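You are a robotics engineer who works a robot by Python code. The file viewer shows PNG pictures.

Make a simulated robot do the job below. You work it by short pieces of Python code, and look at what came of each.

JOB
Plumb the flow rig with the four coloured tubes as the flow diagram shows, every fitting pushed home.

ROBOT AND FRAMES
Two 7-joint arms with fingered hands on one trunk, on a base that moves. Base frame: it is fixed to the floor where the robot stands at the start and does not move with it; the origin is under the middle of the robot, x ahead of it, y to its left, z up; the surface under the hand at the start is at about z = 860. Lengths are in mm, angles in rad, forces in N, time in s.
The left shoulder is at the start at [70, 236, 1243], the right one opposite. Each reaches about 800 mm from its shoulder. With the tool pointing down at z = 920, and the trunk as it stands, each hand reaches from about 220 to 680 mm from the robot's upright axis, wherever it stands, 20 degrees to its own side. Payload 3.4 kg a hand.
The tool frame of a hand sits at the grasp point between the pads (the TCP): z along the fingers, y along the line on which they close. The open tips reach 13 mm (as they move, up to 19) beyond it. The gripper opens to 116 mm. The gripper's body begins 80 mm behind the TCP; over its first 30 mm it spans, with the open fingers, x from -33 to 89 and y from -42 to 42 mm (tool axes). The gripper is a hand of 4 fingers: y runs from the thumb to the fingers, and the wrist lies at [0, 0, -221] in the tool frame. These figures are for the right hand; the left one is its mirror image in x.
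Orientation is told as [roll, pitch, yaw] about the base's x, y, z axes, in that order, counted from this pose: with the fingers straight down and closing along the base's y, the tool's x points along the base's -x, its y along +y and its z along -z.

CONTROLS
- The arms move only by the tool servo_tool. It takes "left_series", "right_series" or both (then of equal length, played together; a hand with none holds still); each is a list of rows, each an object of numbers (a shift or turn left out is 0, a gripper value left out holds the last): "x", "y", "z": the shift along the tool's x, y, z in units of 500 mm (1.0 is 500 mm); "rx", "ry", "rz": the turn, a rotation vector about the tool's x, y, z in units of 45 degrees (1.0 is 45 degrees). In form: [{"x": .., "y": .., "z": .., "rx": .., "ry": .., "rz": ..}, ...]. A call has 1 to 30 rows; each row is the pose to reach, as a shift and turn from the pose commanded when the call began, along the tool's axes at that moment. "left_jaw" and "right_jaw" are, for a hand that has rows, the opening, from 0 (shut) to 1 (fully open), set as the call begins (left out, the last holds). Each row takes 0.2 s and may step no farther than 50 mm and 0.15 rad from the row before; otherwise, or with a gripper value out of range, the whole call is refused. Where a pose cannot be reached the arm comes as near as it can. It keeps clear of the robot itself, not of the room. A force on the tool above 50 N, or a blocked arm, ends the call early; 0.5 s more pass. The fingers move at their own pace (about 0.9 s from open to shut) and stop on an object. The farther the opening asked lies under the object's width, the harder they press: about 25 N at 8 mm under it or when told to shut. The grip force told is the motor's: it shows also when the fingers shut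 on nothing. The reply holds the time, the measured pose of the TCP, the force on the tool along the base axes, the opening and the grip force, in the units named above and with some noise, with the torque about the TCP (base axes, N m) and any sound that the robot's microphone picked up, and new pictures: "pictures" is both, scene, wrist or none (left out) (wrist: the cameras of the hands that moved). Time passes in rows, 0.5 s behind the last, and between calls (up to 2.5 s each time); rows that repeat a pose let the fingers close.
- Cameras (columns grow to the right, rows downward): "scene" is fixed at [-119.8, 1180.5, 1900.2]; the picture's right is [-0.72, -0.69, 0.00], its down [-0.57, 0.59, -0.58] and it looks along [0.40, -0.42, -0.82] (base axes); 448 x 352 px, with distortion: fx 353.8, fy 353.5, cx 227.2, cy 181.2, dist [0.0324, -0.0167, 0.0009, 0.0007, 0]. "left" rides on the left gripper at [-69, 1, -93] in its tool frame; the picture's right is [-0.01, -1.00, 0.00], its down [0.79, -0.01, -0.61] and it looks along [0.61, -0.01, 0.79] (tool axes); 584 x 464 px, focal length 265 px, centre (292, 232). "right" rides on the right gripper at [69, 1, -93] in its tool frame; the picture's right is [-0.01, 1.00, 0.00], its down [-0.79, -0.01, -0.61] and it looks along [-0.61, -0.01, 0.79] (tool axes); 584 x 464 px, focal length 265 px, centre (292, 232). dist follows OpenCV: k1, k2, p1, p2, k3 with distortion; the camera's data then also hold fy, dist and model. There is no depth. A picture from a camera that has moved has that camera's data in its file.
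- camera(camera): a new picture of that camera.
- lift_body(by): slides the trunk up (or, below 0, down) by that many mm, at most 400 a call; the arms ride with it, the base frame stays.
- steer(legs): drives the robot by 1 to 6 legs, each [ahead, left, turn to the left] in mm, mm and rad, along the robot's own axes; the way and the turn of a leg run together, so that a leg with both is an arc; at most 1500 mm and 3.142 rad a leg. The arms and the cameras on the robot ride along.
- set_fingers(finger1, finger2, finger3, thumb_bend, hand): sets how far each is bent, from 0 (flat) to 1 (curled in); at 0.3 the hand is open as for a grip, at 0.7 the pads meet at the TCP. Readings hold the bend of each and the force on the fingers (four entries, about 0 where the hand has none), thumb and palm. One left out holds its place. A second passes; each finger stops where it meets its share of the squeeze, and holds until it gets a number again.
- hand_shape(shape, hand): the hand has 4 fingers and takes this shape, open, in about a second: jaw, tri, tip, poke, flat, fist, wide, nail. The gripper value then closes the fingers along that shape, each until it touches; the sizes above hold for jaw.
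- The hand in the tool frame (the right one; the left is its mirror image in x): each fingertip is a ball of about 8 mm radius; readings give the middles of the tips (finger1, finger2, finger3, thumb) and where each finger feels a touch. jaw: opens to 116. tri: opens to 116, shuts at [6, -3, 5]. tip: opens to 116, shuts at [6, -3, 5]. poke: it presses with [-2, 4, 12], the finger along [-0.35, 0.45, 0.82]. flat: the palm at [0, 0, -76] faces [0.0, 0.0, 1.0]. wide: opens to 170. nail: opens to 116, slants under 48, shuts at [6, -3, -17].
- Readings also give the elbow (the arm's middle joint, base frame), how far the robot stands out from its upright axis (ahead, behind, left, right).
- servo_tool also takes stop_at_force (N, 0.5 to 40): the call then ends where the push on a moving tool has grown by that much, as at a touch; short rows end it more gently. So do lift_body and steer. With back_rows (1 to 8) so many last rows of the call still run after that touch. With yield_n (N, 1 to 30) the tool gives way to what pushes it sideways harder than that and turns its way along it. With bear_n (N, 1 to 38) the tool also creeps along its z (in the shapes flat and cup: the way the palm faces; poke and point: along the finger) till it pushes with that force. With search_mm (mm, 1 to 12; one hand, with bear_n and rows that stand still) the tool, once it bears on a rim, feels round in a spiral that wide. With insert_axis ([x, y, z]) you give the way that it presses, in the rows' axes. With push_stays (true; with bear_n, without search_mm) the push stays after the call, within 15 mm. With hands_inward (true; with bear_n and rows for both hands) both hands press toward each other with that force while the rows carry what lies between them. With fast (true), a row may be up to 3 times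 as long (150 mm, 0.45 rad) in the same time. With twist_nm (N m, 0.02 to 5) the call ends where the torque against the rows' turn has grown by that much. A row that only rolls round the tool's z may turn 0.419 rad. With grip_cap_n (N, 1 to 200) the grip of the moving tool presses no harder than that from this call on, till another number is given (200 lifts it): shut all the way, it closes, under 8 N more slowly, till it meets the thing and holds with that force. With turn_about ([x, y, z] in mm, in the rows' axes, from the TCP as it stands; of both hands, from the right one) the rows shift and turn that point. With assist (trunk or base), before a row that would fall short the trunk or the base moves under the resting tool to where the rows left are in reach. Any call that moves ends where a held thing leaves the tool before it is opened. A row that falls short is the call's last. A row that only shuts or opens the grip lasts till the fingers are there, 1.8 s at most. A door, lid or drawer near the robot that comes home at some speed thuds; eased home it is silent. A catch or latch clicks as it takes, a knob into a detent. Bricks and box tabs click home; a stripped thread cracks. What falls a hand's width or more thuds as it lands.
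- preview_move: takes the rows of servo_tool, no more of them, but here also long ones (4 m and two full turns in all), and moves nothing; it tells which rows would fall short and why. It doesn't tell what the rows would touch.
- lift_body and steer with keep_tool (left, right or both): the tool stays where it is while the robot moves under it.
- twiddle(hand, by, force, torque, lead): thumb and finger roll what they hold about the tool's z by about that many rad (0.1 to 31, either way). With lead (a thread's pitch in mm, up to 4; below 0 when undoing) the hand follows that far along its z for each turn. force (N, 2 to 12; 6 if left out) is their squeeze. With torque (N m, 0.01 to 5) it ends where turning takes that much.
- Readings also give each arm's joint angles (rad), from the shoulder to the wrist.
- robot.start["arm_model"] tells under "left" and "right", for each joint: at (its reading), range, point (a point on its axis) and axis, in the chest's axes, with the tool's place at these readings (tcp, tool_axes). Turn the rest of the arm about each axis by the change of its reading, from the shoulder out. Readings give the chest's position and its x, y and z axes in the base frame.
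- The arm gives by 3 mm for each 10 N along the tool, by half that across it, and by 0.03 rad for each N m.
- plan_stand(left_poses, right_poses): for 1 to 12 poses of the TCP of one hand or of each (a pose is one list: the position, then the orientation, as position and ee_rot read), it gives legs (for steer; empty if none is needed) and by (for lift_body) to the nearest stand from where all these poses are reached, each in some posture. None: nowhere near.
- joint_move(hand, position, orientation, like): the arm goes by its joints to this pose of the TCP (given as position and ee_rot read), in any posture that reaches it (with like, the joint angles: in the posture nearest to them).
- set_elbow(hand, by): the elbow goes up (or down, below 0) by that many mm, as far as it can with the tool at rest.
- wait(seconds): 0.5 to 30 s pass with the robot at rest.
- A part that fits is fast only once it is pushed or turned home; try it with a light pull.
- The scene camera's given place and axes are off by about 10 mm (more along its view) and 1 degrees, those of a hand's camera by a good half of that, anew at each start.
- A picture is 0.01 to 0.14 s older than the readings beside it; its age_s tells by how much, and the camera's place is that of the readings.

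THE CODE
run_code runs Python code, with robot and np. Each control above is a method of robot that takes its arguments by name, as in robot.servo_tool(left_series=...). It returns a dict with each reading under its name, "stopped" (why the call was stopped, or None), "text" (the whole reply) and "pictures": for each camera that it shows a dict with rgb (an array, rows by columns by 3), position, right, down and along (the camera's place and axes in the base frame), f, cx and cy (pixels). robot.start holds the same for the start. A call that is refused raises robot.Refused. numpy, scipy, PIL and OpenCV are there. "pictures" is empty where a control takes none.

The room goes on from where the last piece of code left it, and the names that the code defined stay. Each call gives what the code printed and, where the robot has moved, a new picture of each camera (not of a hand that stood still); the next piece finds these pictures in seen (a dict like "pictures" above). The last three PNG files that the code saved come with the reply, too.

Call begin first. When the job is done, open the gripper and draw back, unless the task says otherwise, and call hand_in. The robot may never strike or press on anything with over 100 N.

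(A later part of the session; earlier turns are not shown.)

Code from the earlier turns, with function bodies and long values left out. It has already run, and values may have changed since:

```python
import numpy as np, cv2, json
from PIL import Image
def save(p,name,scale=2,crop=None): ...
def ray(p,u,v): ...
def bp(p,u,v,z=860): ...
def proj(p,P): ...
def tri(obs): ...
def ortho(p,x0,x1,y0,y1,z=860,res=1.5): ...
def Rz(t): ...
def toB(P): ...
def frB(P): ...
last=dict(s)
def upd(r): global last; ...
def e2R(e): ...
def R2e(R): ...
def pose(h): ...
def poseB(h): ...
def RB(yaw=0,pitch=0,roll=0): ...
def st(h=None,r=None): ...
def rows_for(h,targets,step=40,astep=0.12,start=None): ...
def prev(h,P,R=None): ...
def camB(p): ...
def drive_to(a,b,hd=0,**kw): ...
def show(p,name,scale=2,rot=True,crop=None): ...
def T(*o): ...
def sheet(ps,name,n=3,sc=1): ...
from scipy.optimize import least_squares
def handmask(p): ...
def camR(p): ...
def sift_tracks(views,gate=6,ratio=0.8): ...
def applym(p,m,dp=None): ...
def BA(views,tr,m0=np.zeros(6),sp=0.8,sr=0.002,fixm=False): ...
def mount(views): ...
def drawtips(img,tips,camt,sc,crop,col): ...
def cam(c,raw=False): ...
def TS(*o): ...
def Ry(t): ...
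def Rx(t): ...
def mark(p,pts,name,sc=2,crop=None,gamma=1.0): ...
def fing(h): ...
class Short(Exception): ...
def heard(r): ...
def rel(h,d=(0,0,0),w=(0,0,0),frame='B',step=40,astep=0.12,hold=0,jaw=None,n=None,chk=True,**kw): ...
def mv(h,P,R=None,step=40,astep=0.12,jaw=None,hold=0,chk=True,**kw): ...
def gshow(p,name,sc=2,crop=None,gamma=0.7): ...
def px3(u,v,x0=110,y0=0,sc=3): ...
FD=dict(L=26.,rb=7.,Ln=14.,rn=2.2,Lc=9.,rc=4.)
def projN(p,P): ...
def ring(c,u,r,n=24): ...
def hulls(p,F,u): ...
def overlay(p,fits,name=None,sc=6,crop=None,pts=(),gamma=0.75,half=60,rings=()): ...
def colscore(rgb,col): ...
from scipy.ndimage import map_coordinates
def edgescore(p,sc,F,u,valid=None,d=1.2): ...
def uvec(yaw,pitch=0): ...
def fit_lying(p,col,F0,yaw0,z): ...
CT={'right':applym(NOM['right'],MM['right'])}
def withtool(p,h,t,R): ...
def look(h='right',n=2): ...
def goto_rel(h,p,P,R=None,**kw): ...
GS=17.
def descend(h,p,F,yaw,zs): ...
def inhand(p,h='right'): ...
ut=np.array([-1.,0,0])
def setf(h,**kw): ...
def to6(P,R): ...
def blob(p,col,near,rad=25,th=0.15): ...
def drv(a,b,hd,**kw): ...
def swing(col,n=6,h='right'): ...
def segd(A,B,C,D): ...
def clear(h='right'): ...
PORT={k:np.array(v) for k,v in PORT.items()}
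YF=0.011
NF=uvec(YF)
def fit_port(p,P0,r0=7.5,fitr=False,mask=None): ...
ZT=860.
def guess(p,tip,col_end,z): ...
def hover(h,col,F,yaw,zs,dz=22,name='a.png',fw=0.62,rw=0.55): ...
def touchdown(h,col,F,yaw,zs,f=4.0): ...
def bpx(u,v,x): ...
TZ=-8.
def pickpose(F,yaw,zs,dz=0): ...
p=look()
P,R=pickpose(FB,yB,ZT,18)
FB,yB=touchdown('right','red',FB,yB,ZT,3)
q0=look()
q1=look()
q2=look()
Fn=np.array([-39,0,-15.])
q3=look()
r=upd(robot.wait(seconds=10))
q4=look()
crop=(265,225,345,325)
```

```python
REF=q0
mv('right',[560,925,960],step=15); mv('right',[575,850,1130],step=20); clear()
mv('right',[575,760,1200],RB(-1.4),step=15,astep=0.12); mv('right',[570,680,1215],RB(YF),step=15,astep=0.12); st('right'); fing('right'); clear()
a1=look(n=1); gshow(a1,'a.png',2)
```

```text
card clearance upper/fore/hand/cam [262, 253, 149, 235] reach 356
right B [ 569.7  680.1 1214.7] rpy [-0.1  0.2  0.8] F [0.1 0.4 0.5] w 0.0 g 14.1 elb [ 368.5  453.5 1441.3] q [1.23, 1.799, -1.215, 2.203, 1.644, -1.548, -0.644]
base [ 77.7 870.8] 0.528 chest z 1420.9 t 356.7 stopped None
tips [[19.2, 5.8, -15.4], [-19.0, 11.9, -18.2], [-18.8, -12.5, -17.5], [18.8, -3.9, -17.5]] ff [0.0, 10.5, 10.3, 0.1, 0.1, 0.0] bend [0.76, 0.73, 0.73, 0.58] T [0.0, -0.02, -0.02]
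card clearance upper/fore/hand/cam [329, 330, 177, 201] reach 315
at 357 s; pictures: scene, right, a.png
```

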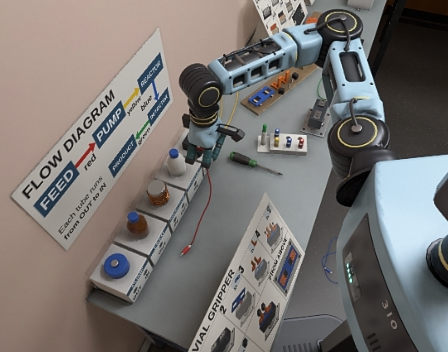

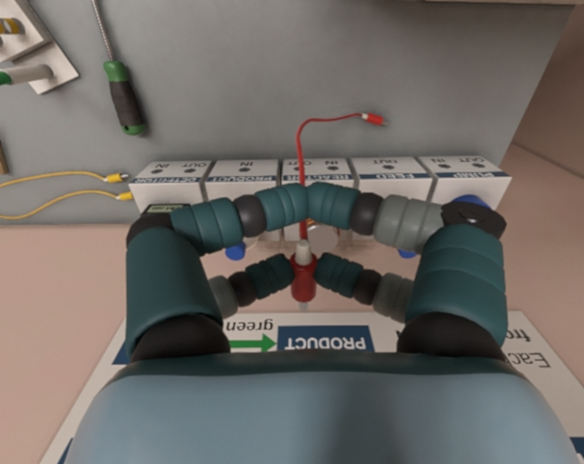

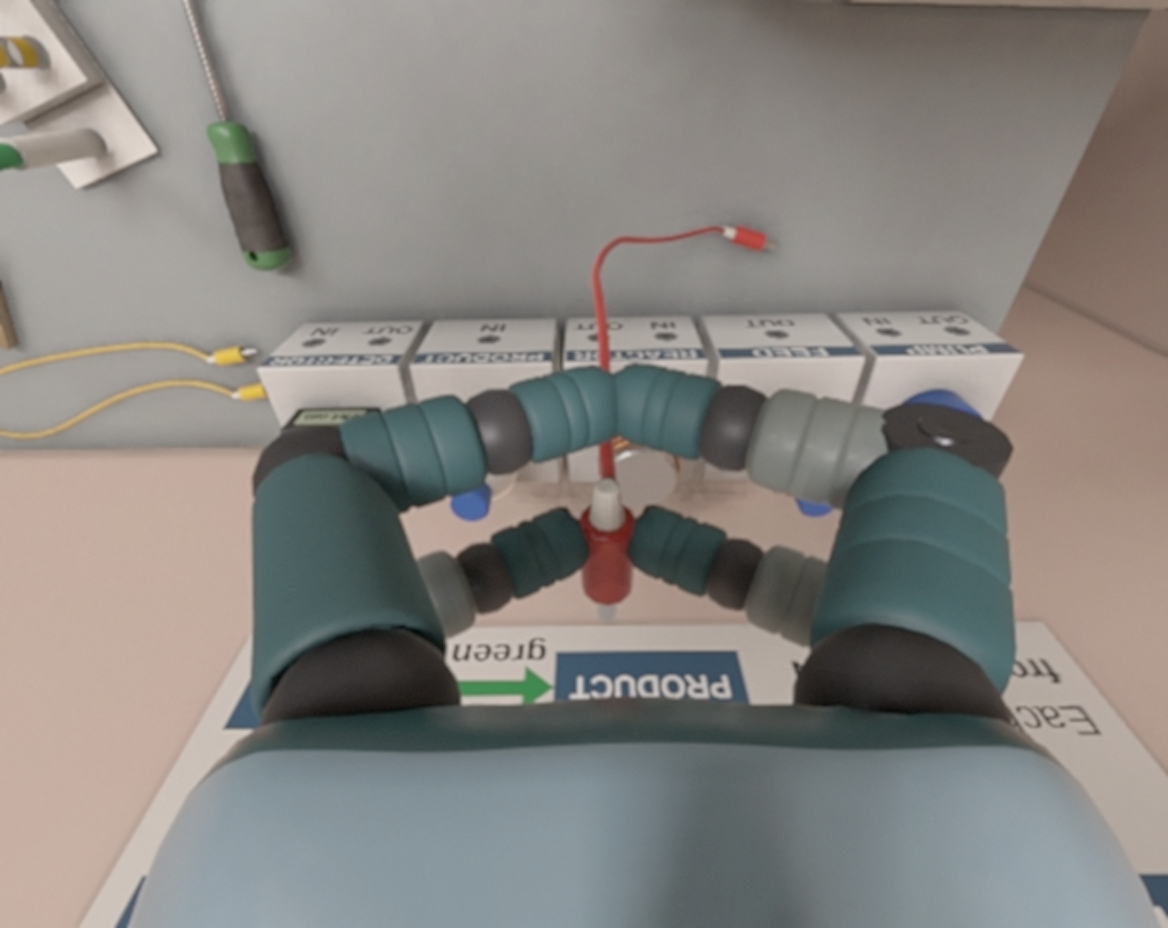

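```python
mv('right',[585,820,1080],RB(YF),step=15); mv('right',[595,924,930],RB(YF),step=15); fing('right')
mv('right',[613,924.5,888],RB(YF),step=8,hold=2,stop_at_force=5); st('right'); clear(); fing('right')
g=look(); crop=(255,225,355,355)
def port_in_tool(p,name,mask=None):
    c,r_,sco=fit_port(p,PORT[name],r0=9.05,mask=mask); t,R=p['tool']; return c,R.T@(c-t),sco
c,ct,sco=port_in_tool(g,'pin'); print(c,ct,sco)
overlay(inhand(g),[(Fn,ut)],'a.png',8,crop=crop,gamma=.7,rings=[(ct,ut,9.05),(ct,ut,2.6)]);
```

```text
tips [[19.2, 5.8, -15.4], [-19.0, 11.9, -18.2], [-19.0, -11.7, -19.4], [18.8, -3.9, -17.5]] ff [0.1, 10.5, 10.3, 0.1, 0.0, 0.1] bend [0.76, 0.73, 0.73, 0.58] T [-0.02, -0.02, -0.01]
right B [615.2 924.8 888.7] rpy [ 0.1 -0.2  0.3] F [ 0.3  0.1 -0.5] w 0.0 g 14.2 elb [ 482.1  693.6 1260.8] q [0.852, 0.559, -1.428, 1.112, 1.108, -1.086, -0.428]
base [ 77.7 870.8] 0.528 chest z 1421.9 t 366.9 stopped None
card clearance upper/fore/hand/cam [150, 135, 187, 172] reach 523
tips [[19.2, 5.8, -15.4], [-19.0, 11.9, -18.2], [-19.2, -10.5, -20.0], [18.8, -3.9, -17.5]] ff [0.1, 10.2, 10.3, 0.0, 0.0, 0.0] bend [0.76, 0.73, 0.73, 0.58] T [-0.01, 0.01, 0.01]
[678.3 923.9 903.1] [-63.7  -0.6 -15. ] 0.6309254765510559
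at 367 s; pictures: scene, right, a.png
```

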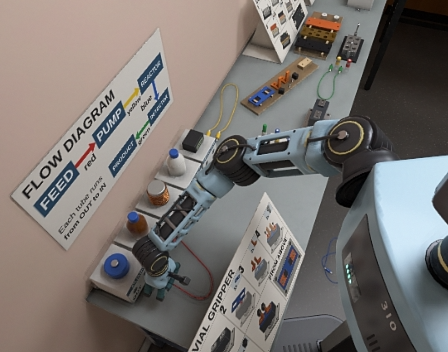

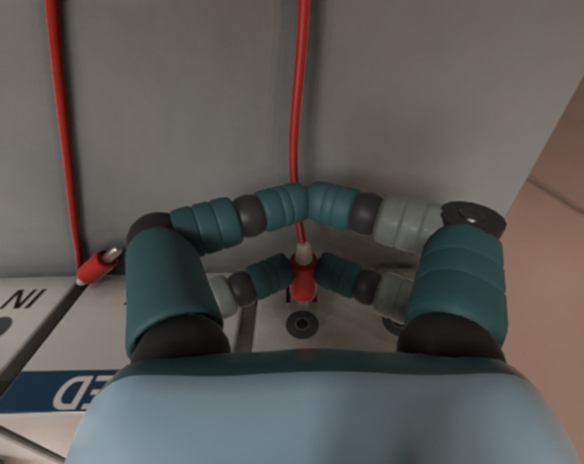

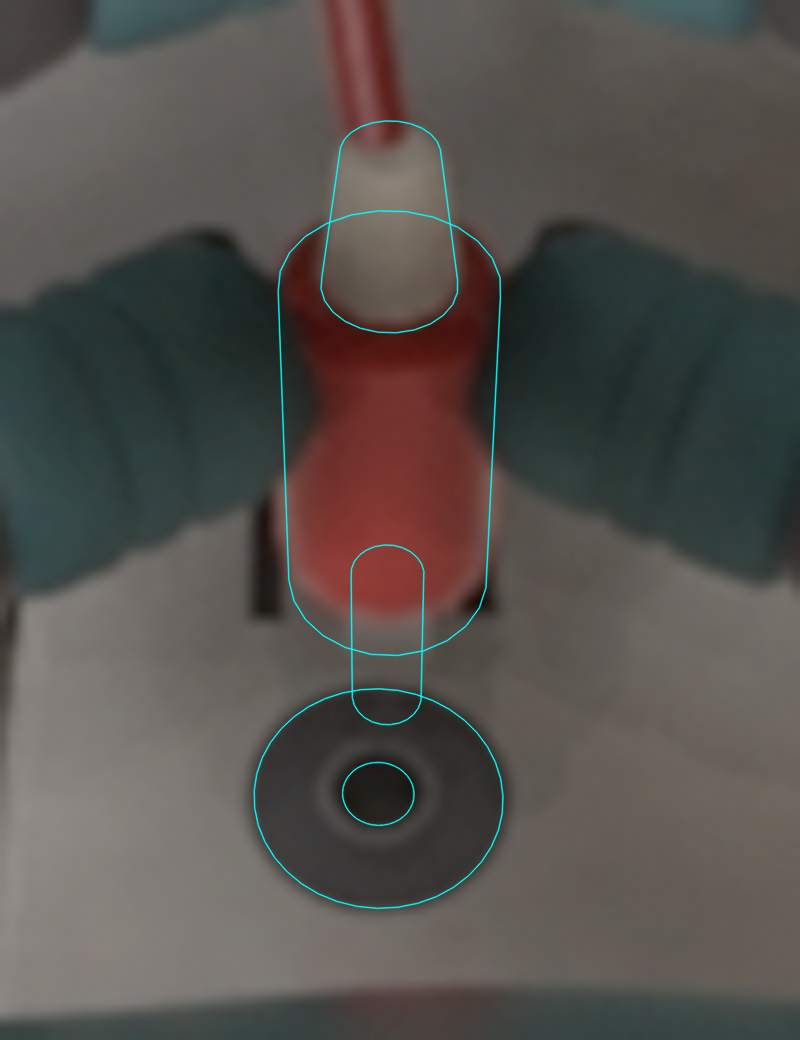

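```python
rel('right',(-6,-0.5,0),frame='T',step=2,hold=2,stop_at_force=2.5,chk=False); st('right')
g2=look(n=3); c,ct2,sco=port_in_tool(g2,'pin',mask=lambda c,s:s>-0.6); print(c,ct2,sco)
crop=(275,270,335,345)
def enh(p,crop,sc=10,lo=None,hi=None):
    im=p['rgb'][crop[1]:crop[3],crop[0]:crop[2]].astype(np.float32)
    lo=np.percentile(im,1) if lo is None else lo; hi=np.percentile(im,99) if hi is None else hi
    im=np.clip((im-lo)/(hi-lo),0,1)**0.8*255
    return cv2.resize(im.astype(np.uint8),None,fx=sc,fy=sc,interpolation=cv2.INTER_CUBIC)
Image.fromarray(np.hstack([enh(g,crop),enh(g2,crop),overlay(inhand(g2),[(Fn,ut)],None,10,crop=crop,gamma=.7,rings=[(ct2,ut,9.05),(ct2,ut,2.6)])])).save('a.png')
```

```text
right B [620.4 923.6 888.7] rpy [ 0.2 -0.2  0.3] F [ 0.6 -0.1  0.4] w 0.0 g 14.1 elb [ 483.1  697.  1263.5] q [0.857, 0.55, -1.422, 1.08, 1.119, -1.086, -0.452]
base [ 77.7 870.8] 0.528 chest z 1421.9 t 368.2 stopped None
[678.3 924.3 903.1] [-59.    0.1 -14.3] 0.5911548137664795
at 368 s; pictures: scene, right, a.png
```

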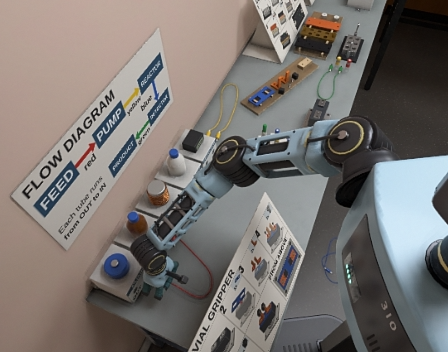

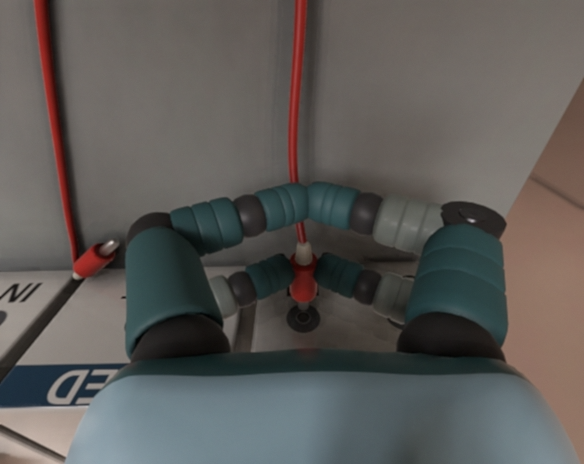

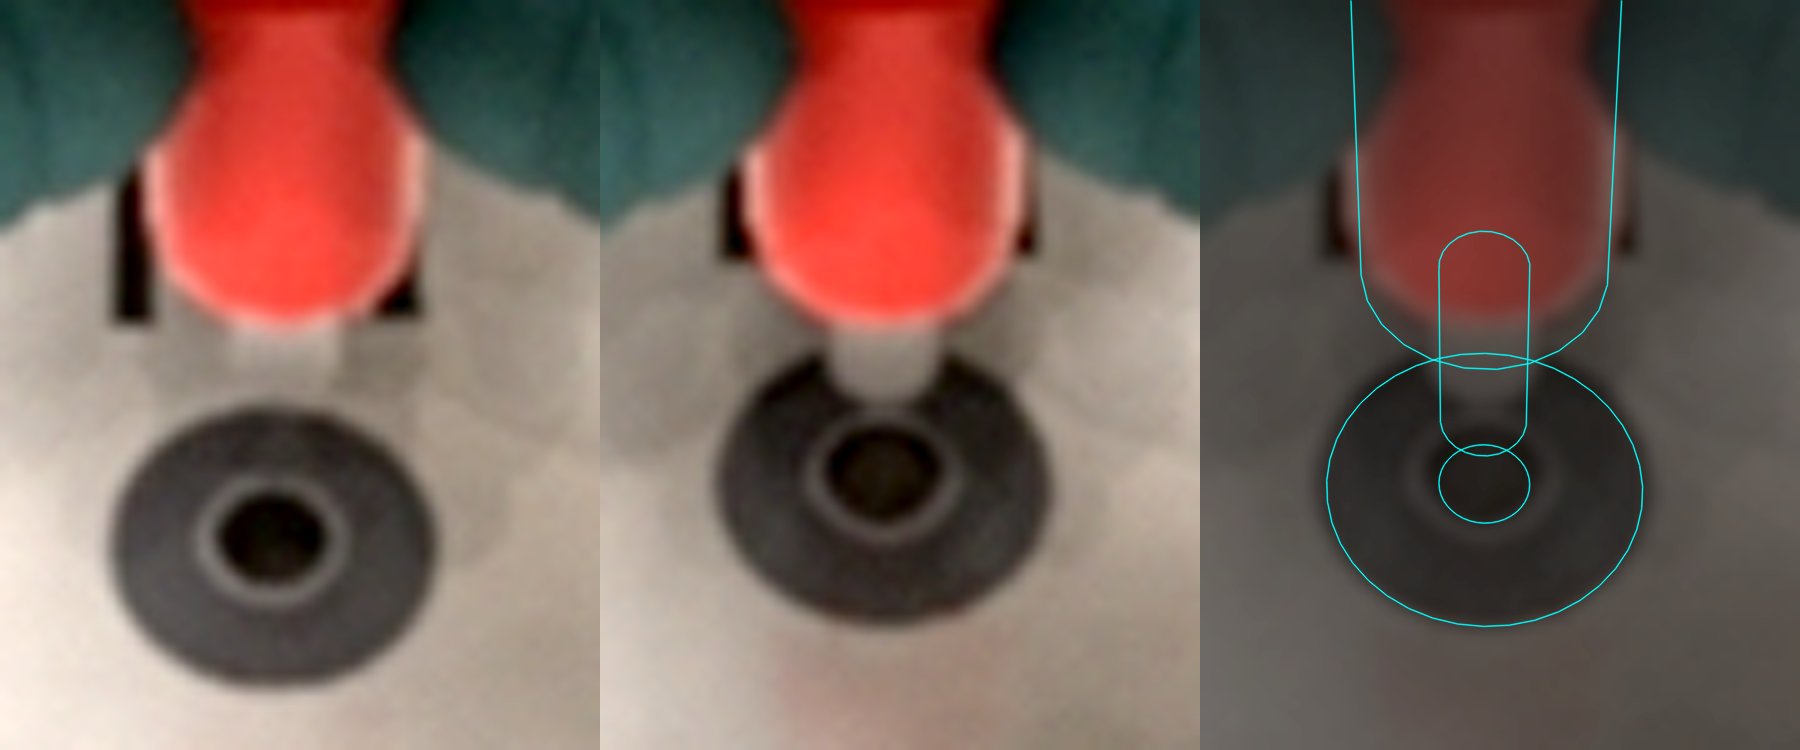

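```python
def profile(p,u,v0=225,v1=330,w=1):
    im=p['rgb'].astype(np.float32); vs=np.arange(v0,v1,0.1)
    return vs,np.stack([np.mean([map_coordinates(im[...,k],[vs-.5,np.full_like(vs,u+du-.5)],order=3) for du in np.arange(-w,w+.1,1)],0) for k in range(3)],1)
import matplotlib; matplotlib.use('Agg'); import matplotlib.pyplot as plt
fig,ax=plt.subplots(3,1,figsize=(14,10))
for a,(q,nm) in zip(ax,[(q0,'q0'),(q4,'q4'),(g2,'g2')]):
    vs,pr=profile(q,303.5); 
    for k,cn in enumerate('rgb'): a.plot(vs,pr[:,k],cn)
    a.set_title(nm); a.set_xticks(np.arange(225,330,5)); a.grid()
plt.tight_layout(); plt.savefig('a.png',dpi=90); plt.close()
def bpz(u,v,z):
    o,d=ray(CT['right'],u,v); return o+d*(z-o[2])/d[2]
print(CT['right']['position'])
for x in (-50,-52,-54): print(bpx(303.3,305.5,x))
for x in (-56,-58,-60): print('hole',bpx(303.3,317.3,x))
```

```text
Traceback (most recent call last):
  File "code65", line 5, in <module>
    import matplotlib; matplotlib.use('Agg'); import matplotlib.pyplot as plt
    ^^^^^^^^^^^^^^^^^
ModuleNotFoundError: No module named 'matplotlib'
at 368 s; pictures: none, as the robot has not moved
```

```python
from scipy.ndimage import gaussian_filter1d
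from scipy.signal import find_peaks
def edges(p,u,col,v0=225,v1=330):
    vs,pr=profile(p,u,v0,v1); out={}
    for nm,sig in (('col',colscore(pr[None],col)[0]),('lum',np.log(pr.sum(1)+30))):
        d=gaussian_filter1d(sig,5,order=1)*10
        pk,_=find_peaks(np.abs(d),height=0.02); out[nm]=[(round(vs[i],1),round(float(d[i]),2)) for i in pk]
    return out
for q in (q0,q4,g2): print(edges(q,303.5,'red'))
def bpz(u,v,z):
    o,d=ray(CT['right'],u,v); return o+d*(z-o[2])/d[2]
print(CT['right']['position'])
for x in (-50,-52,-54): print(bpx(303.3,305.5,x))
for x in (-56,-58,-60): print('hole',bpx(303.3,317.3,x))
```

```text
{'col': [(np.float64(266.4), 0.18), (np.float64(269.0), -0.02), (np.float64(271.3), -0.03), (np.float64(303.5), -0.11)], 'lum': [(np.float64(226.8), -0.06), (np.float64(229.6), -0.05), (np.float64(233.3), -0.07), (np.float64(238.6), 0.31), (np.float64(246.6), 0.16), (np.float64(252.9), 0.02), (np.float64(265.8), -0.56), (np.float64(268.4), 0.22), (np.float64(303.6), 0.17), (np.float64(314.1), -0.29), (np.float64(317.1), -0.13), (np.float64(320.3), 0.45)]}
{'col': [(np.float64(267.5), 0.18), (np.float64(302.9), -0.12)], 'lum': [(np.float64(225.6), 0.05), (np.float64(227.8), -0.08), (np.float64(230.4), 0.06), (np.float64(239.8), 0.22), (np.float64(244.1), 0.09), (np.float64(248.2), 0.19), (np.float64(266.9), -0.55), (np.float64(269.9), 0.16), (np.float64(295.6), -0.02), (np.float64(303.1), 0.17), (np.float64(309.0), -0.06), (np.float64(311.3), 0.1)]}
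{'col': [(np.float64(227.0), 0.02), (np.float64(242.9), -0.08), (np.float64(266.2), 0.15), (np.float64(271.3), -0.05), (np.float64(301.6), -0.11)], 'lum': [(np.float64(227.4), -0.04), (np.float64(235.7), 0.05), (np.float64(243.3), 0.15), (np.float64(246.4), 0.1), (np.float64(249.6), -0.03), (np.float64(253.5), -0.04), (np.float64(257.8), -0.04), (np.float64(260.0), -0.04), (np.float64(261.5), -0.04), (np.float64(265.7), -0.41), (np.float64(268.1), 0.05), (np.float64(271.2), 0.19), (np.float64(285.4), 0.02), (np.float64(290.8), 0.03), (np.float64(301.1), 0.06), (np.float64(303.4), -0.06), (np.float64(304.8), -0.05), (np.float64(309.8), -0.16), (np.float64(312.6), -0.29), (np.float64(314.6), 0.07), (np.float64(318.5), -0.03), (np.float64(319.9), -0.03), (np.float64(322.2), 0.27), (np.float64(324.5), -0.15), (np.float64(328.7), 0.04)]}
[  72.5   -3.7 -105.6]
[-50.    0.1 -12.2]
[-52.    0.1 -10.7]
[-54.    0.2  -9.2]
hole [-56.   -0.  -15.7]
hole [-58.    0.  -14.3]
hole [-60.    0.1 -12.9]
at 368 s; pictures: none, as the robot has not moved
```

```python
FD.update(rb=7.,rn=3.0,rc=4.3)
z0=-15.
E5=bpz(303.5,303.5,z0-7);E3=bpz(303.5,266.1,z0-4.3);E6=bpz(303.5,314.1,z0-2.4)
print(E3,E5,E6, 'L',E3[0]-E5[0],'Ln',E5[0]-E6[0])
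LOC=dict(e3=(-(E3[0]-E5[0]),4.3),e5=(0,7),e6=(E5[0]-E6[0],2.4))
def solve_inhand(meas,zp=-17.,sz=1.0,h='right'):
    def pts(x):
        u=np.array([-np.cos(x[2]),0,-np.sin(x[2])]);n=np.array([np.sin(x[2]),0,-np.cos(x[2])])  # pitch>0: nose up
        F=np.array([x[0],0,x[1]]); return F,u,{k:F+u*LOC[k][0]+n*LOC[k][1] for k in LOC}
    def f(x):
        F,u,P=pts(x); s_=(-19-F[0])/u[0]
        return [(projN(CT[h],P[k])[1]-v)/(0.5 if k=='e6' else 0.25) for k,v in meas.items()]+[((F+u*s_)[2]-zp)/sz]
    r=least_squares(f,[-38,-15,0]); F,u,P=pts(r.x)
    print('F',F,'pitch',round(np.degrees(r.x[2]),1),'tip',F+u*14,'res',np.round(r.fun,1)); return F,u,r.x[2]
solve_inhand(dict(e3=267.2,e5=303.0,e6=311))
for zp in (-16,-17.5,-19): solve_inhand(dict(e3=265.95,e5=301.6,e6=310.2),zp)
```

```text
[-12.4  -0.2 -19.3] [-35.6  -0.2 -22. ] [-50.6  -0.  -17.4] L 23.208494537817515 Ln 15.068518086019608
F [-32.8   0.  -16.4] pitch -4.5 tip [-46.8   0.  -15.3] res [ 0.3 -0.7  0.8 -0.4]
F [-33.4   0.  -15.1] pitch -4.1 tip [-47.4   0.  -14.1] res [ 0.1 -0.3  0.3 -0.2]
F [-31.8   0.  -16.4] pitch -4.8 tip [-45.8   0.  -15.2] res [-0.   0.1 -0.1  0. ]
F [-30.2   0.  -17.7] pitch -5.5 tip [-44.1   0.  -16.3] res [-0.2  0.4 -0.5  0.3]
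at 368 s; pictures: none, as the robot has not moved
```

```python
rel('right',(0,0,-1.5),(0,-0.078,0),frame='T',n=3,hold=2,turn_about=[-49,0,-13]); st('right')
g3=look(n=2); t0=g3['tool'][0]
r=rel('right',NF*14,step=0.7,stop_at_force=2.0,chk=False); st('right'); fing('right')
g4=look(n=3); print('advance',g4['tool'][0]-t0)
crop=(275,255,335,340)
Image.fromarray(np.hstack([enh(g2,crop),enh(g3,crop),enh(g4,crop)])).save('a.png')
```

```text
right B [621.7 924.  885.8] rpy [ 0.2 -4.5  0.3] F [-0.8 -0.1  0.2] w 0.0 g 13.7 elb [ 485.3  686.4 1262.2] q [0.873, 0.581, -1.487, 1.166, 1.04, -1.042, -0.335]
base [ 77.7 870.8] 0.528 chest z 1418.2 t 369.3 stopped None
STOPPED stopped in row 15 (right hand): the force on the tool changed by as much as was asked; the commanded pose now lies on the row's line, as far along as the tool got
right B [631.  924.2 885.9] rpy [ 0.2 -4.5  0.3] F [-0.9  0.   0.8] w 0.0 g 14.1 elb [ 484.9  691.3 1264.5] q [0.876, 0.565, -1.478, 1.121, 1.054, -1.035, -0.372]
base [ 77.7 870.8] 0.528 chest z 1418.2 t 372.9 stopped stopped in row 15 (right hand): the force on the tool changed by as much as was asked; the commanded pose now lies on the row's line, as far along as the tool got
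tips [[19.2, 5.8, -15.4], [-19.0, 11.9, -18.2], [-19.2, -10.5, -20.0], [18.8, -3.9, -17.5]] ff [0.0, 10.9, 10.6, 0.0, 0.0, 0.0] bend [0.76, 0.73, 0.73, 0.58] T [-0.01, -0.02, 0.02]
advance [ 8.4  0.4 -0.5]
at 373 s; pictures: scene, right, a.png
```

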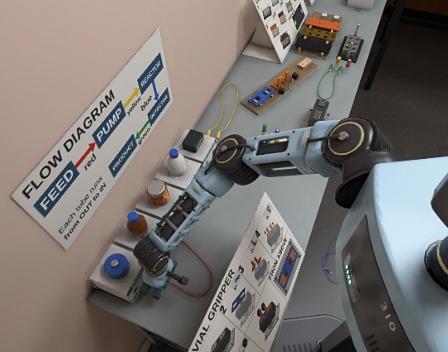

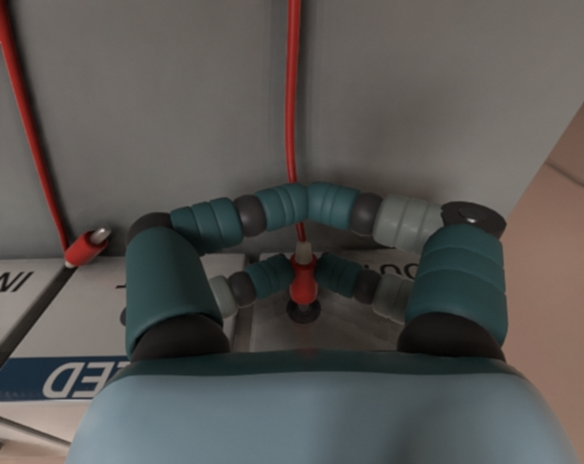

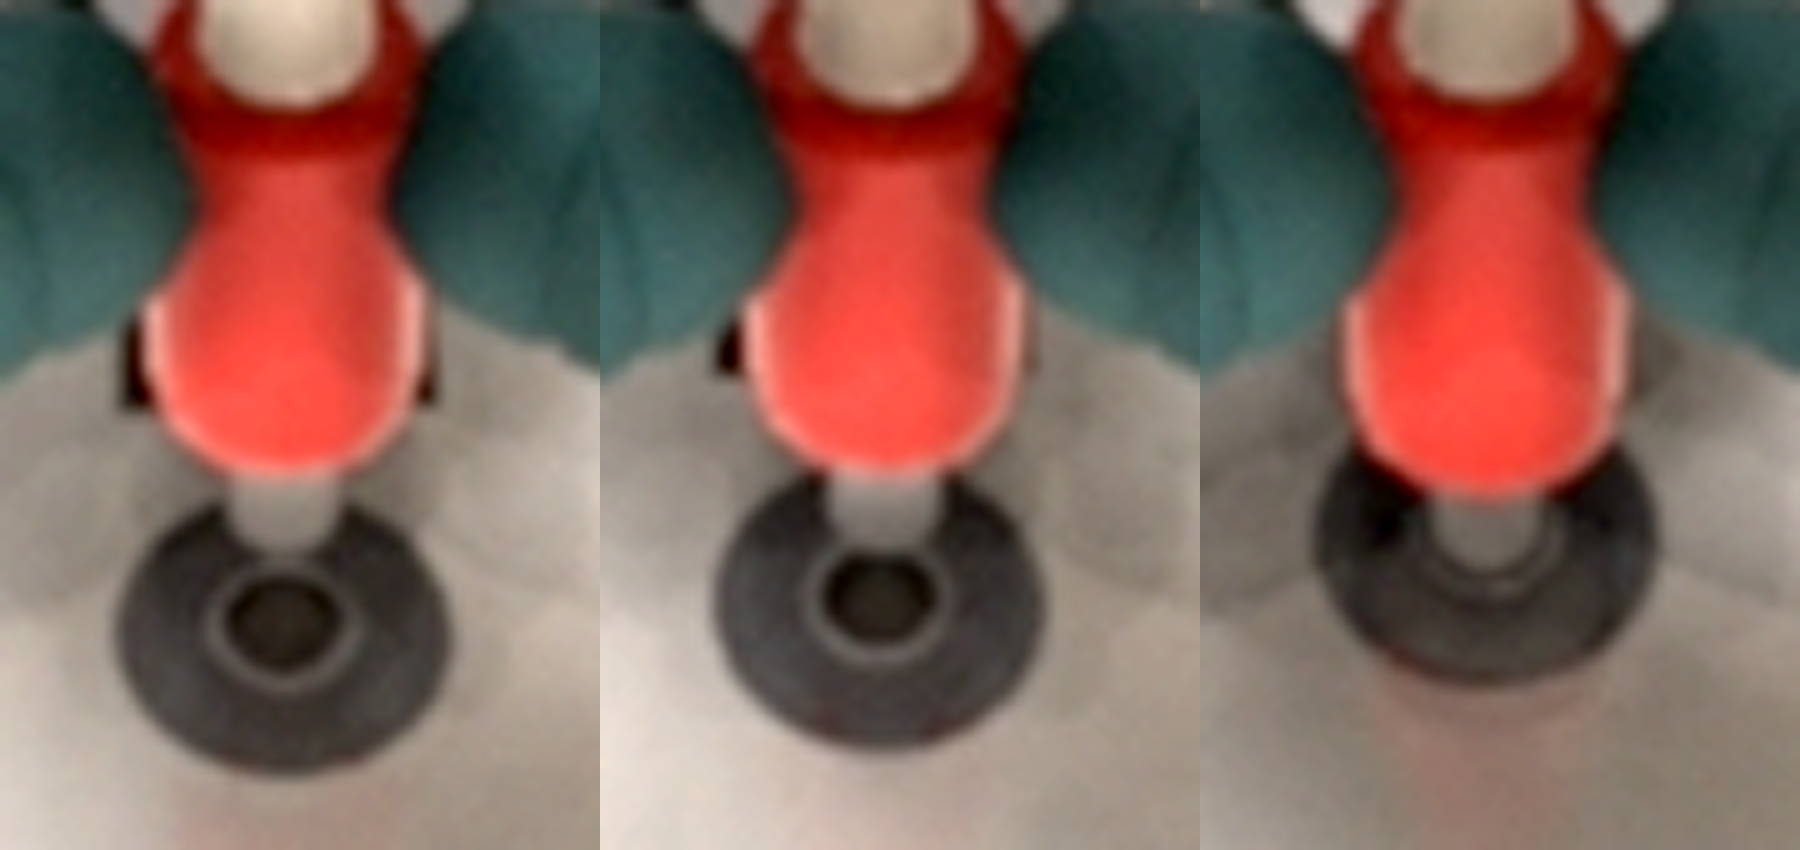

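```python
rel('right',(0,0,1.5),n=1,hold=1)
def mf(r,h='right'): return toB(r.get(h+'_mean force',r[h+'_contact_force']))
for i in range(6):
    r=rel('right',NF*2.0,n=2,hold=3,stop_at_force=6.0,chk=False); print(i,poseB('right')[0],mf(r),last['right_finger forces'])
    if r['stopped'] or mf(r)[0]<-6: break
g5=look(n=2)
Image.fromarray(np.hstack([enh(g4,(265,230,345,340),8),enh(g5,(265,230,345,340),8)])).save('a.png')
```

```text
0 [630.2 924.9 888.6] [-3.6 -0.2  0.1] [0.0, 10.5, 10.8, 0.0, 0.0, 0.0]
1 [633.2 923.7 887.2] [-3.3 -0.4  0.3] [0.0, 10.7, 10.5, 0.0, 0.0, 0.0]
2 [633.9 924.7 888.6] [-4.7 -0.3  0.6] [0.0, 10.6, 11.4, 0.0, 0.0, 0.0]
3 [635.7 924.9 886.1] [-6.7 -1.1  0.6] [0.0, 10.6, 12.5, 0.0, 0.0, 0.0]
at 378 s; pictures: scene, right, a.png
```

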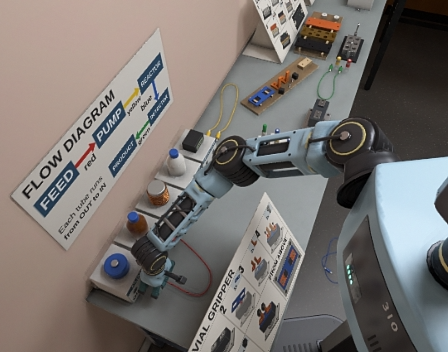

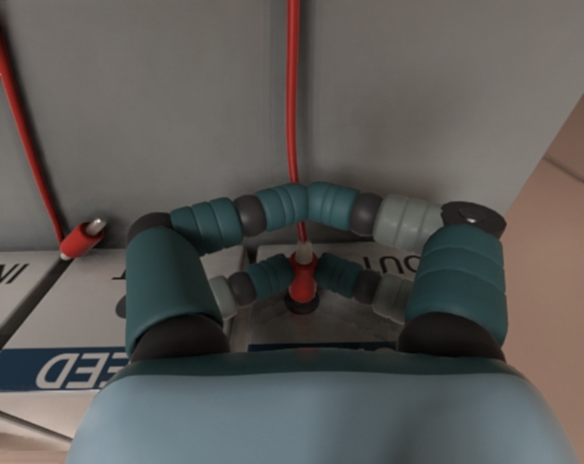

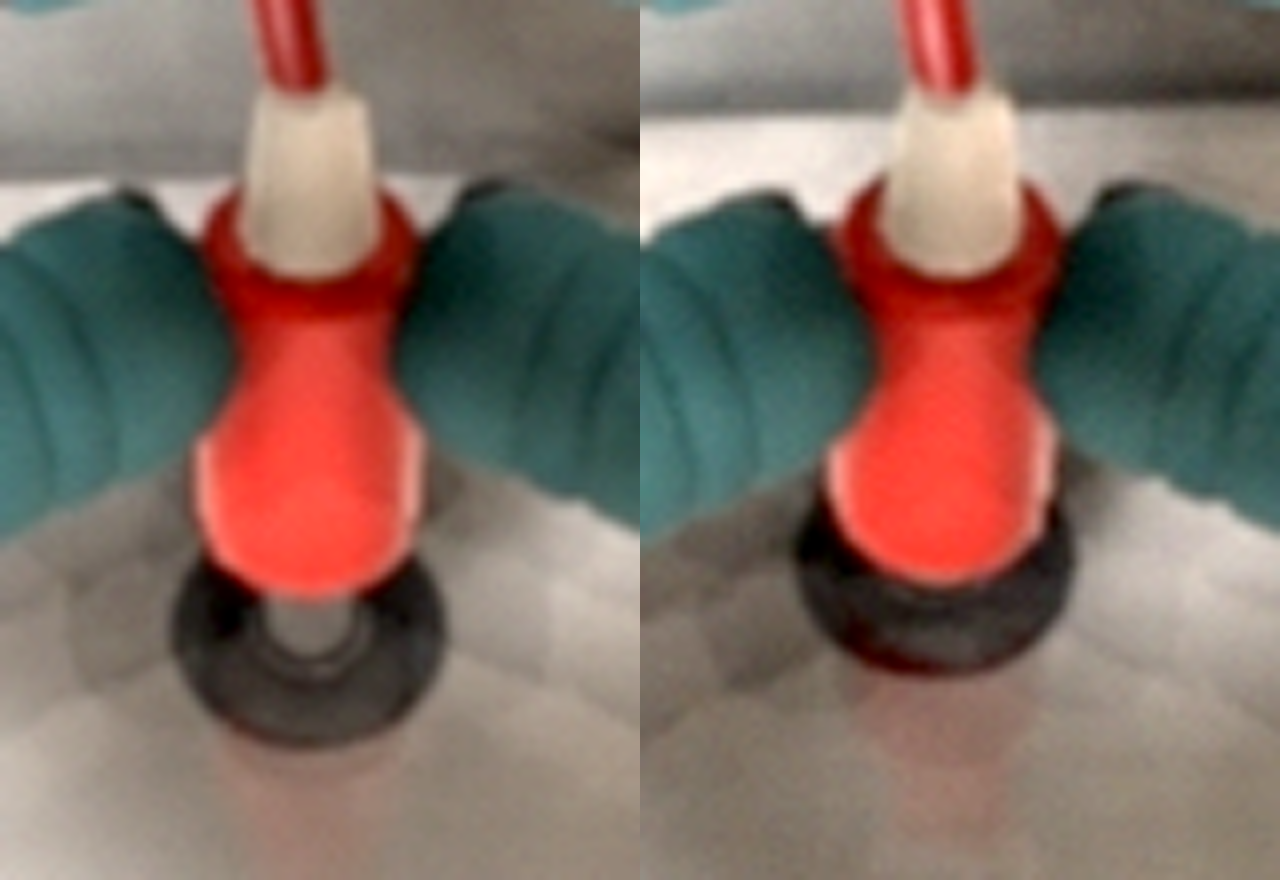

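```python
rel('right',jaw=0.0,hold=2,grip_cap_n=22); fing('right')
for i in range(8):
    r=rel('right',NF*1.5,n=2,hold=3,chk=False); print(i,poseB('right')[0],mf(r),last['right_finger forces'])
    if r['stopped'] or mf(r)[0]<-14: break
g6=look(n=2); print(last['right_touch'])
Image.fromarray(np.hstack([enh(g5,(265,230,345,340),8),enh(g6,(265,230,345,340),8)])).save('a.png')
```

```text
tips [[18.6, 6.5, -16.9], [-18.9, 11.4, -19.0], [-19.2, -10.5, -20.0], [18.9, -3.1, -16.4]] ff [0.0, 17.4, 18.9, 0.1, 0.1, 0.1] bend [0.76, 0.73, 0.73, 0.58] T [-0.03, -0.15, -0.03]
0 [636.1 924.9 886.5] [-7.9 -1.   0.7] [0.1, 17.4, 18.5, 0.1, 0.0, 0.0]
1 [636.4 925.4 887. ] [-10.4  -0.9   0.9] [0.0, 17.7, 18.6, 0.1, 0.1, 0.1]
2 [637.6 925.6 887. ] [-12.5  -1.2   1.3] [0.0, 17.5, 19.0, 0.0, 0.0, 0.1]
3 [640.8 924.8 887.4] [-11.9  -0.7   1.5] [0.0, 17.9, 18.6, 0.0, 0.0, 0.1]
>> heard: snap
4 [642.3 924.6 888. ] [-10.6  -0.8   1.3] [0.0, 17.9, 18.9, 0.0, 0.0, 0.0]
5 [642.6 924.5 888. ] [-13.3  -1.2   1.8] [0.1, 18.3, 19.8, 0.0, 0.0, 0.0]
6 [642.9 924.7 888.2] [-15.6  -1.6   1.5] [0.1, 17.8, 20.2, 0.1, 0.0, 0.0]
[None, [-18.1, 5.8, -17.4], [-19.3, -7.3, -18.3], None]
at 387 s; pictures: scene, right, a.png
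```

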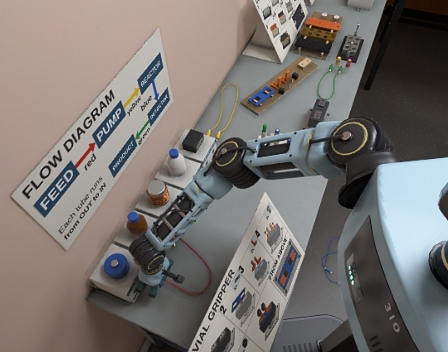

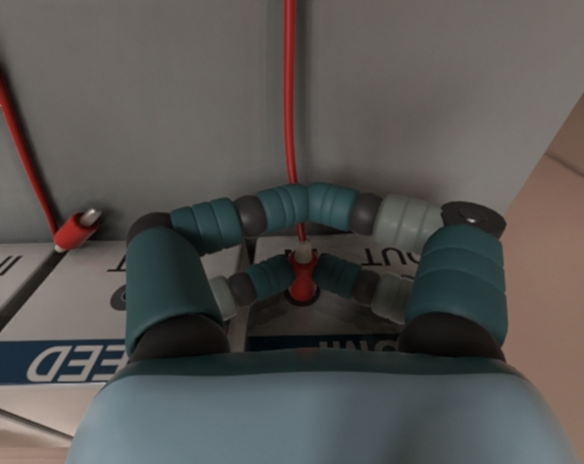

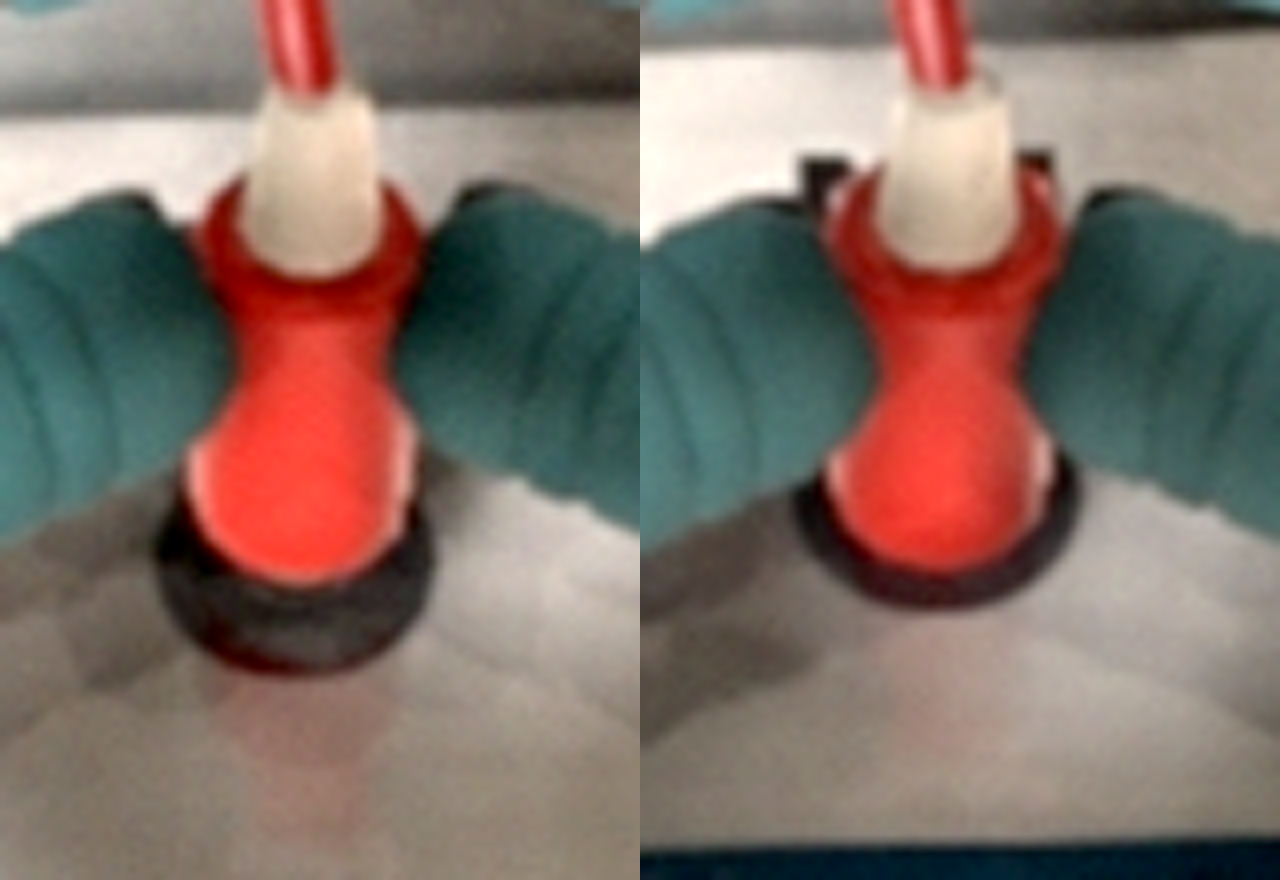

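```python
def ease(h='right',target=0.,k=2.2,n=5):
    for i in range(n):
        r=rel(h,hold=3,chk=False) if i==0 else r
        f=mf(r,h)@NF
        if abs(f-target)<0.8: break
        r=rel(h,NF*np.clip((f-target)/k*0.85,-4,4),n=2,hold=3,chk=False); print('  ease',poseB(h)[0],mf(r,h))
    return r
ease('right',0); ga=look(n=2)
ease('right',3.5); gb=look(n=2)
ease('right',-3)
rel('right',jaw=0.25,hold=3); st('right'); gc=look(n=2)
rel('right',(-8,0,25),step=6); gd=look(n=2)
Image.fromarray(np.hstack([enh(q,(265,210,345,330),6) for q in (ga,gb,gc,gd)])).save('a.png')
```

```text
ease [642.3 924.6 888.4] [-8.6 -1.   1.8]
  ease [641.8 924.4 888.4] [-2.6 -0.5  1.2]
  ease [640.5 925.1 887.1] [1.8 0.2 1.6]
  ease [640.6 925.  886.9] [0.9 0.8 1.6]
  ease [640.7 925.  886.9] [0.2 1.1 1.6]
  ease [640.4 925.  886.8] [1.8 0.9 2. ]
  ease [640.3 924.9 886.8] [2.9 0.7 1.6]
  ease [640.7 925.3 886.7] [-0.9 -1.2  1.9]
  ease [640.9 925.3 886.8] [-3.  -0.8  1.6]
right B [643.4 925.4 888.3] rpy [ 0.3 -4.4  0.3] F [-0.  -1.5  0. ] w 28.9 g 0.0 elb [ 481.7  701.1 1263.3] q [0.885, 0.539, -1.457, 1.052, 1.075, -1.038, -0.426]
base [ 77.7 870.8] 0.528 chest z 1419.5 t 400.9 stopped None
at 402 s; pictures: scene, right, left, a.png
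```

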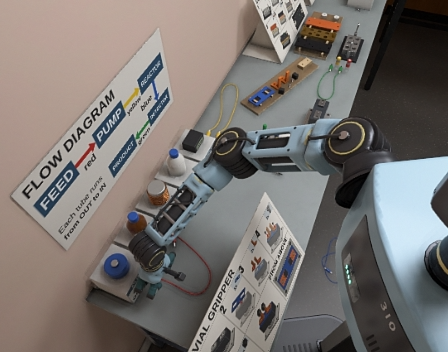

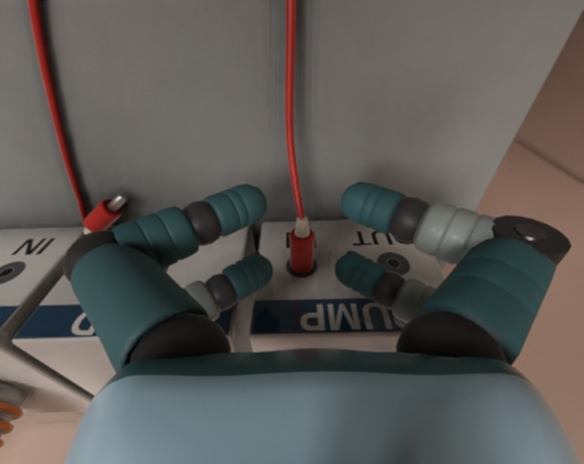

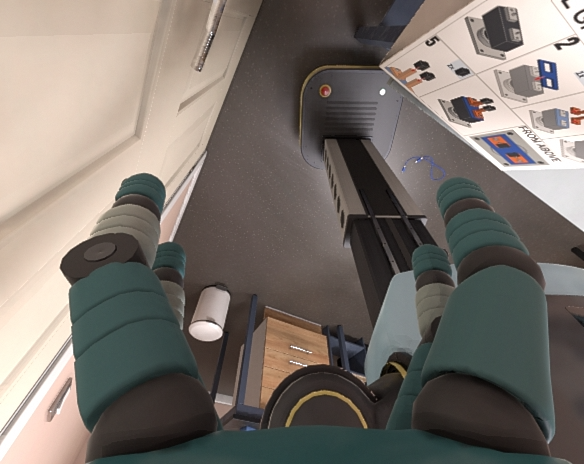

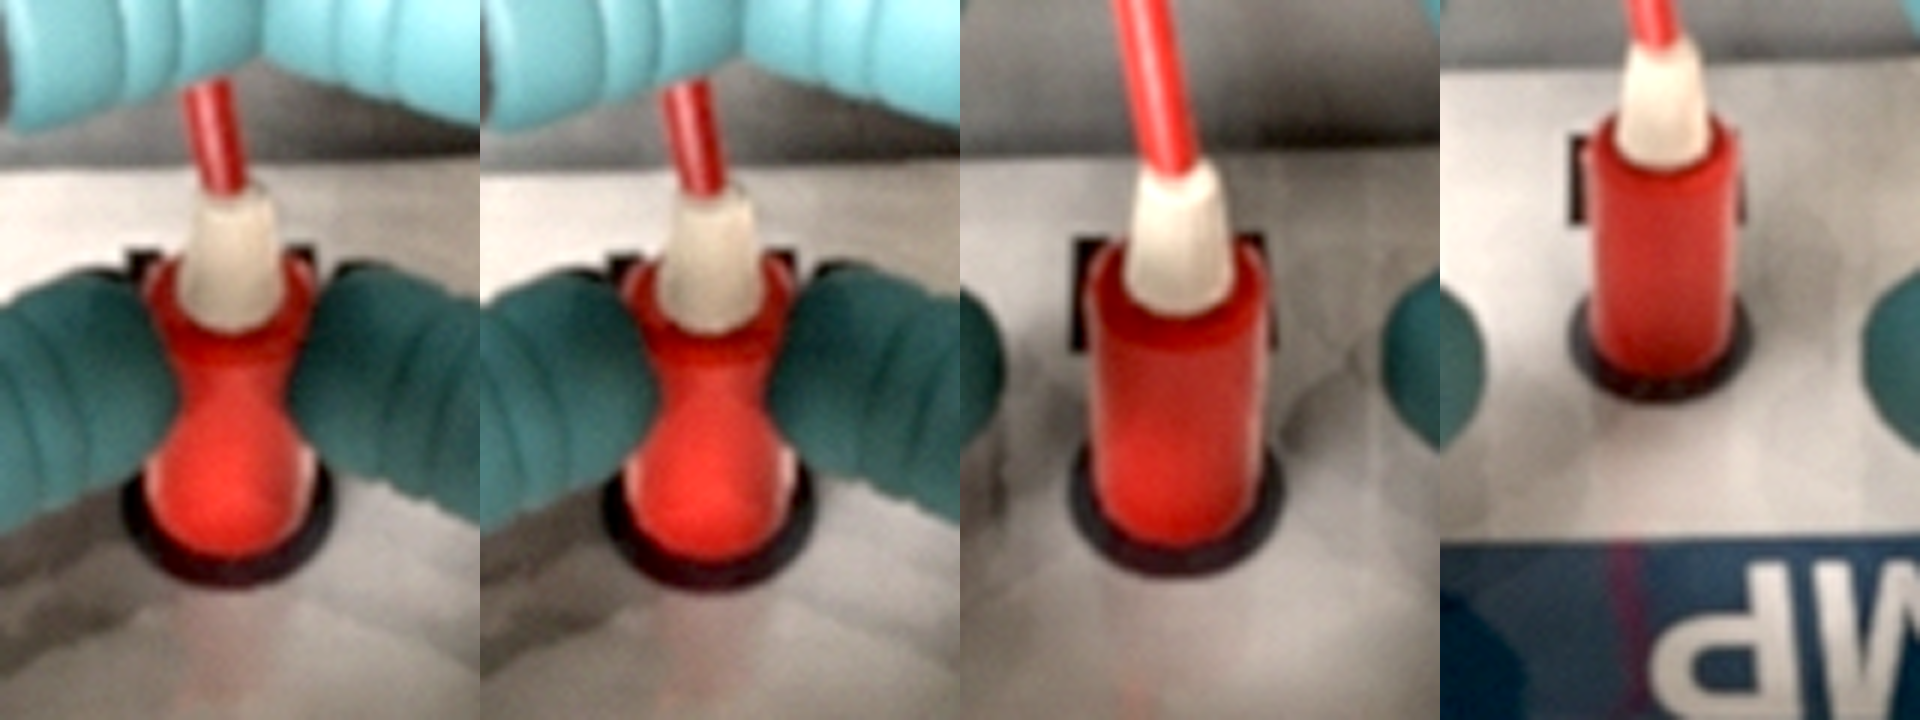

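```python
mv('right',[600,900,980],RB(YF),step=15); mv('right',[585,800,1010],RB(YF),step=15,hold=1); H1=look(); gshow(H1,'a.png',2); st('right'); clear()
mv('right',[570,800,1040],RB(YF,pitch=0.3),step=15,hold=1); H2=look(); gshow(H2,'b.png',2)
```

```text
right B [ 585.4  801.1 1009.5] rpy [0.2 0.1 0.7] F [ 0.3 -0.6  1.1] w 28.9 g 0.0 elb [ 468.1  540.1 1344.7] q [0.899, 1.199, -1.393, 1.871, 1.194, -1.215, -0.339]
base [ 77.7 870.8] 0.528 chest z 1419.9 t 406.3 stopped None
card clearance upper/fore/hand/cam [253, 191, 163, 97] reach 392
at 408 s; pictures: scene, right, a.png, b.png
```

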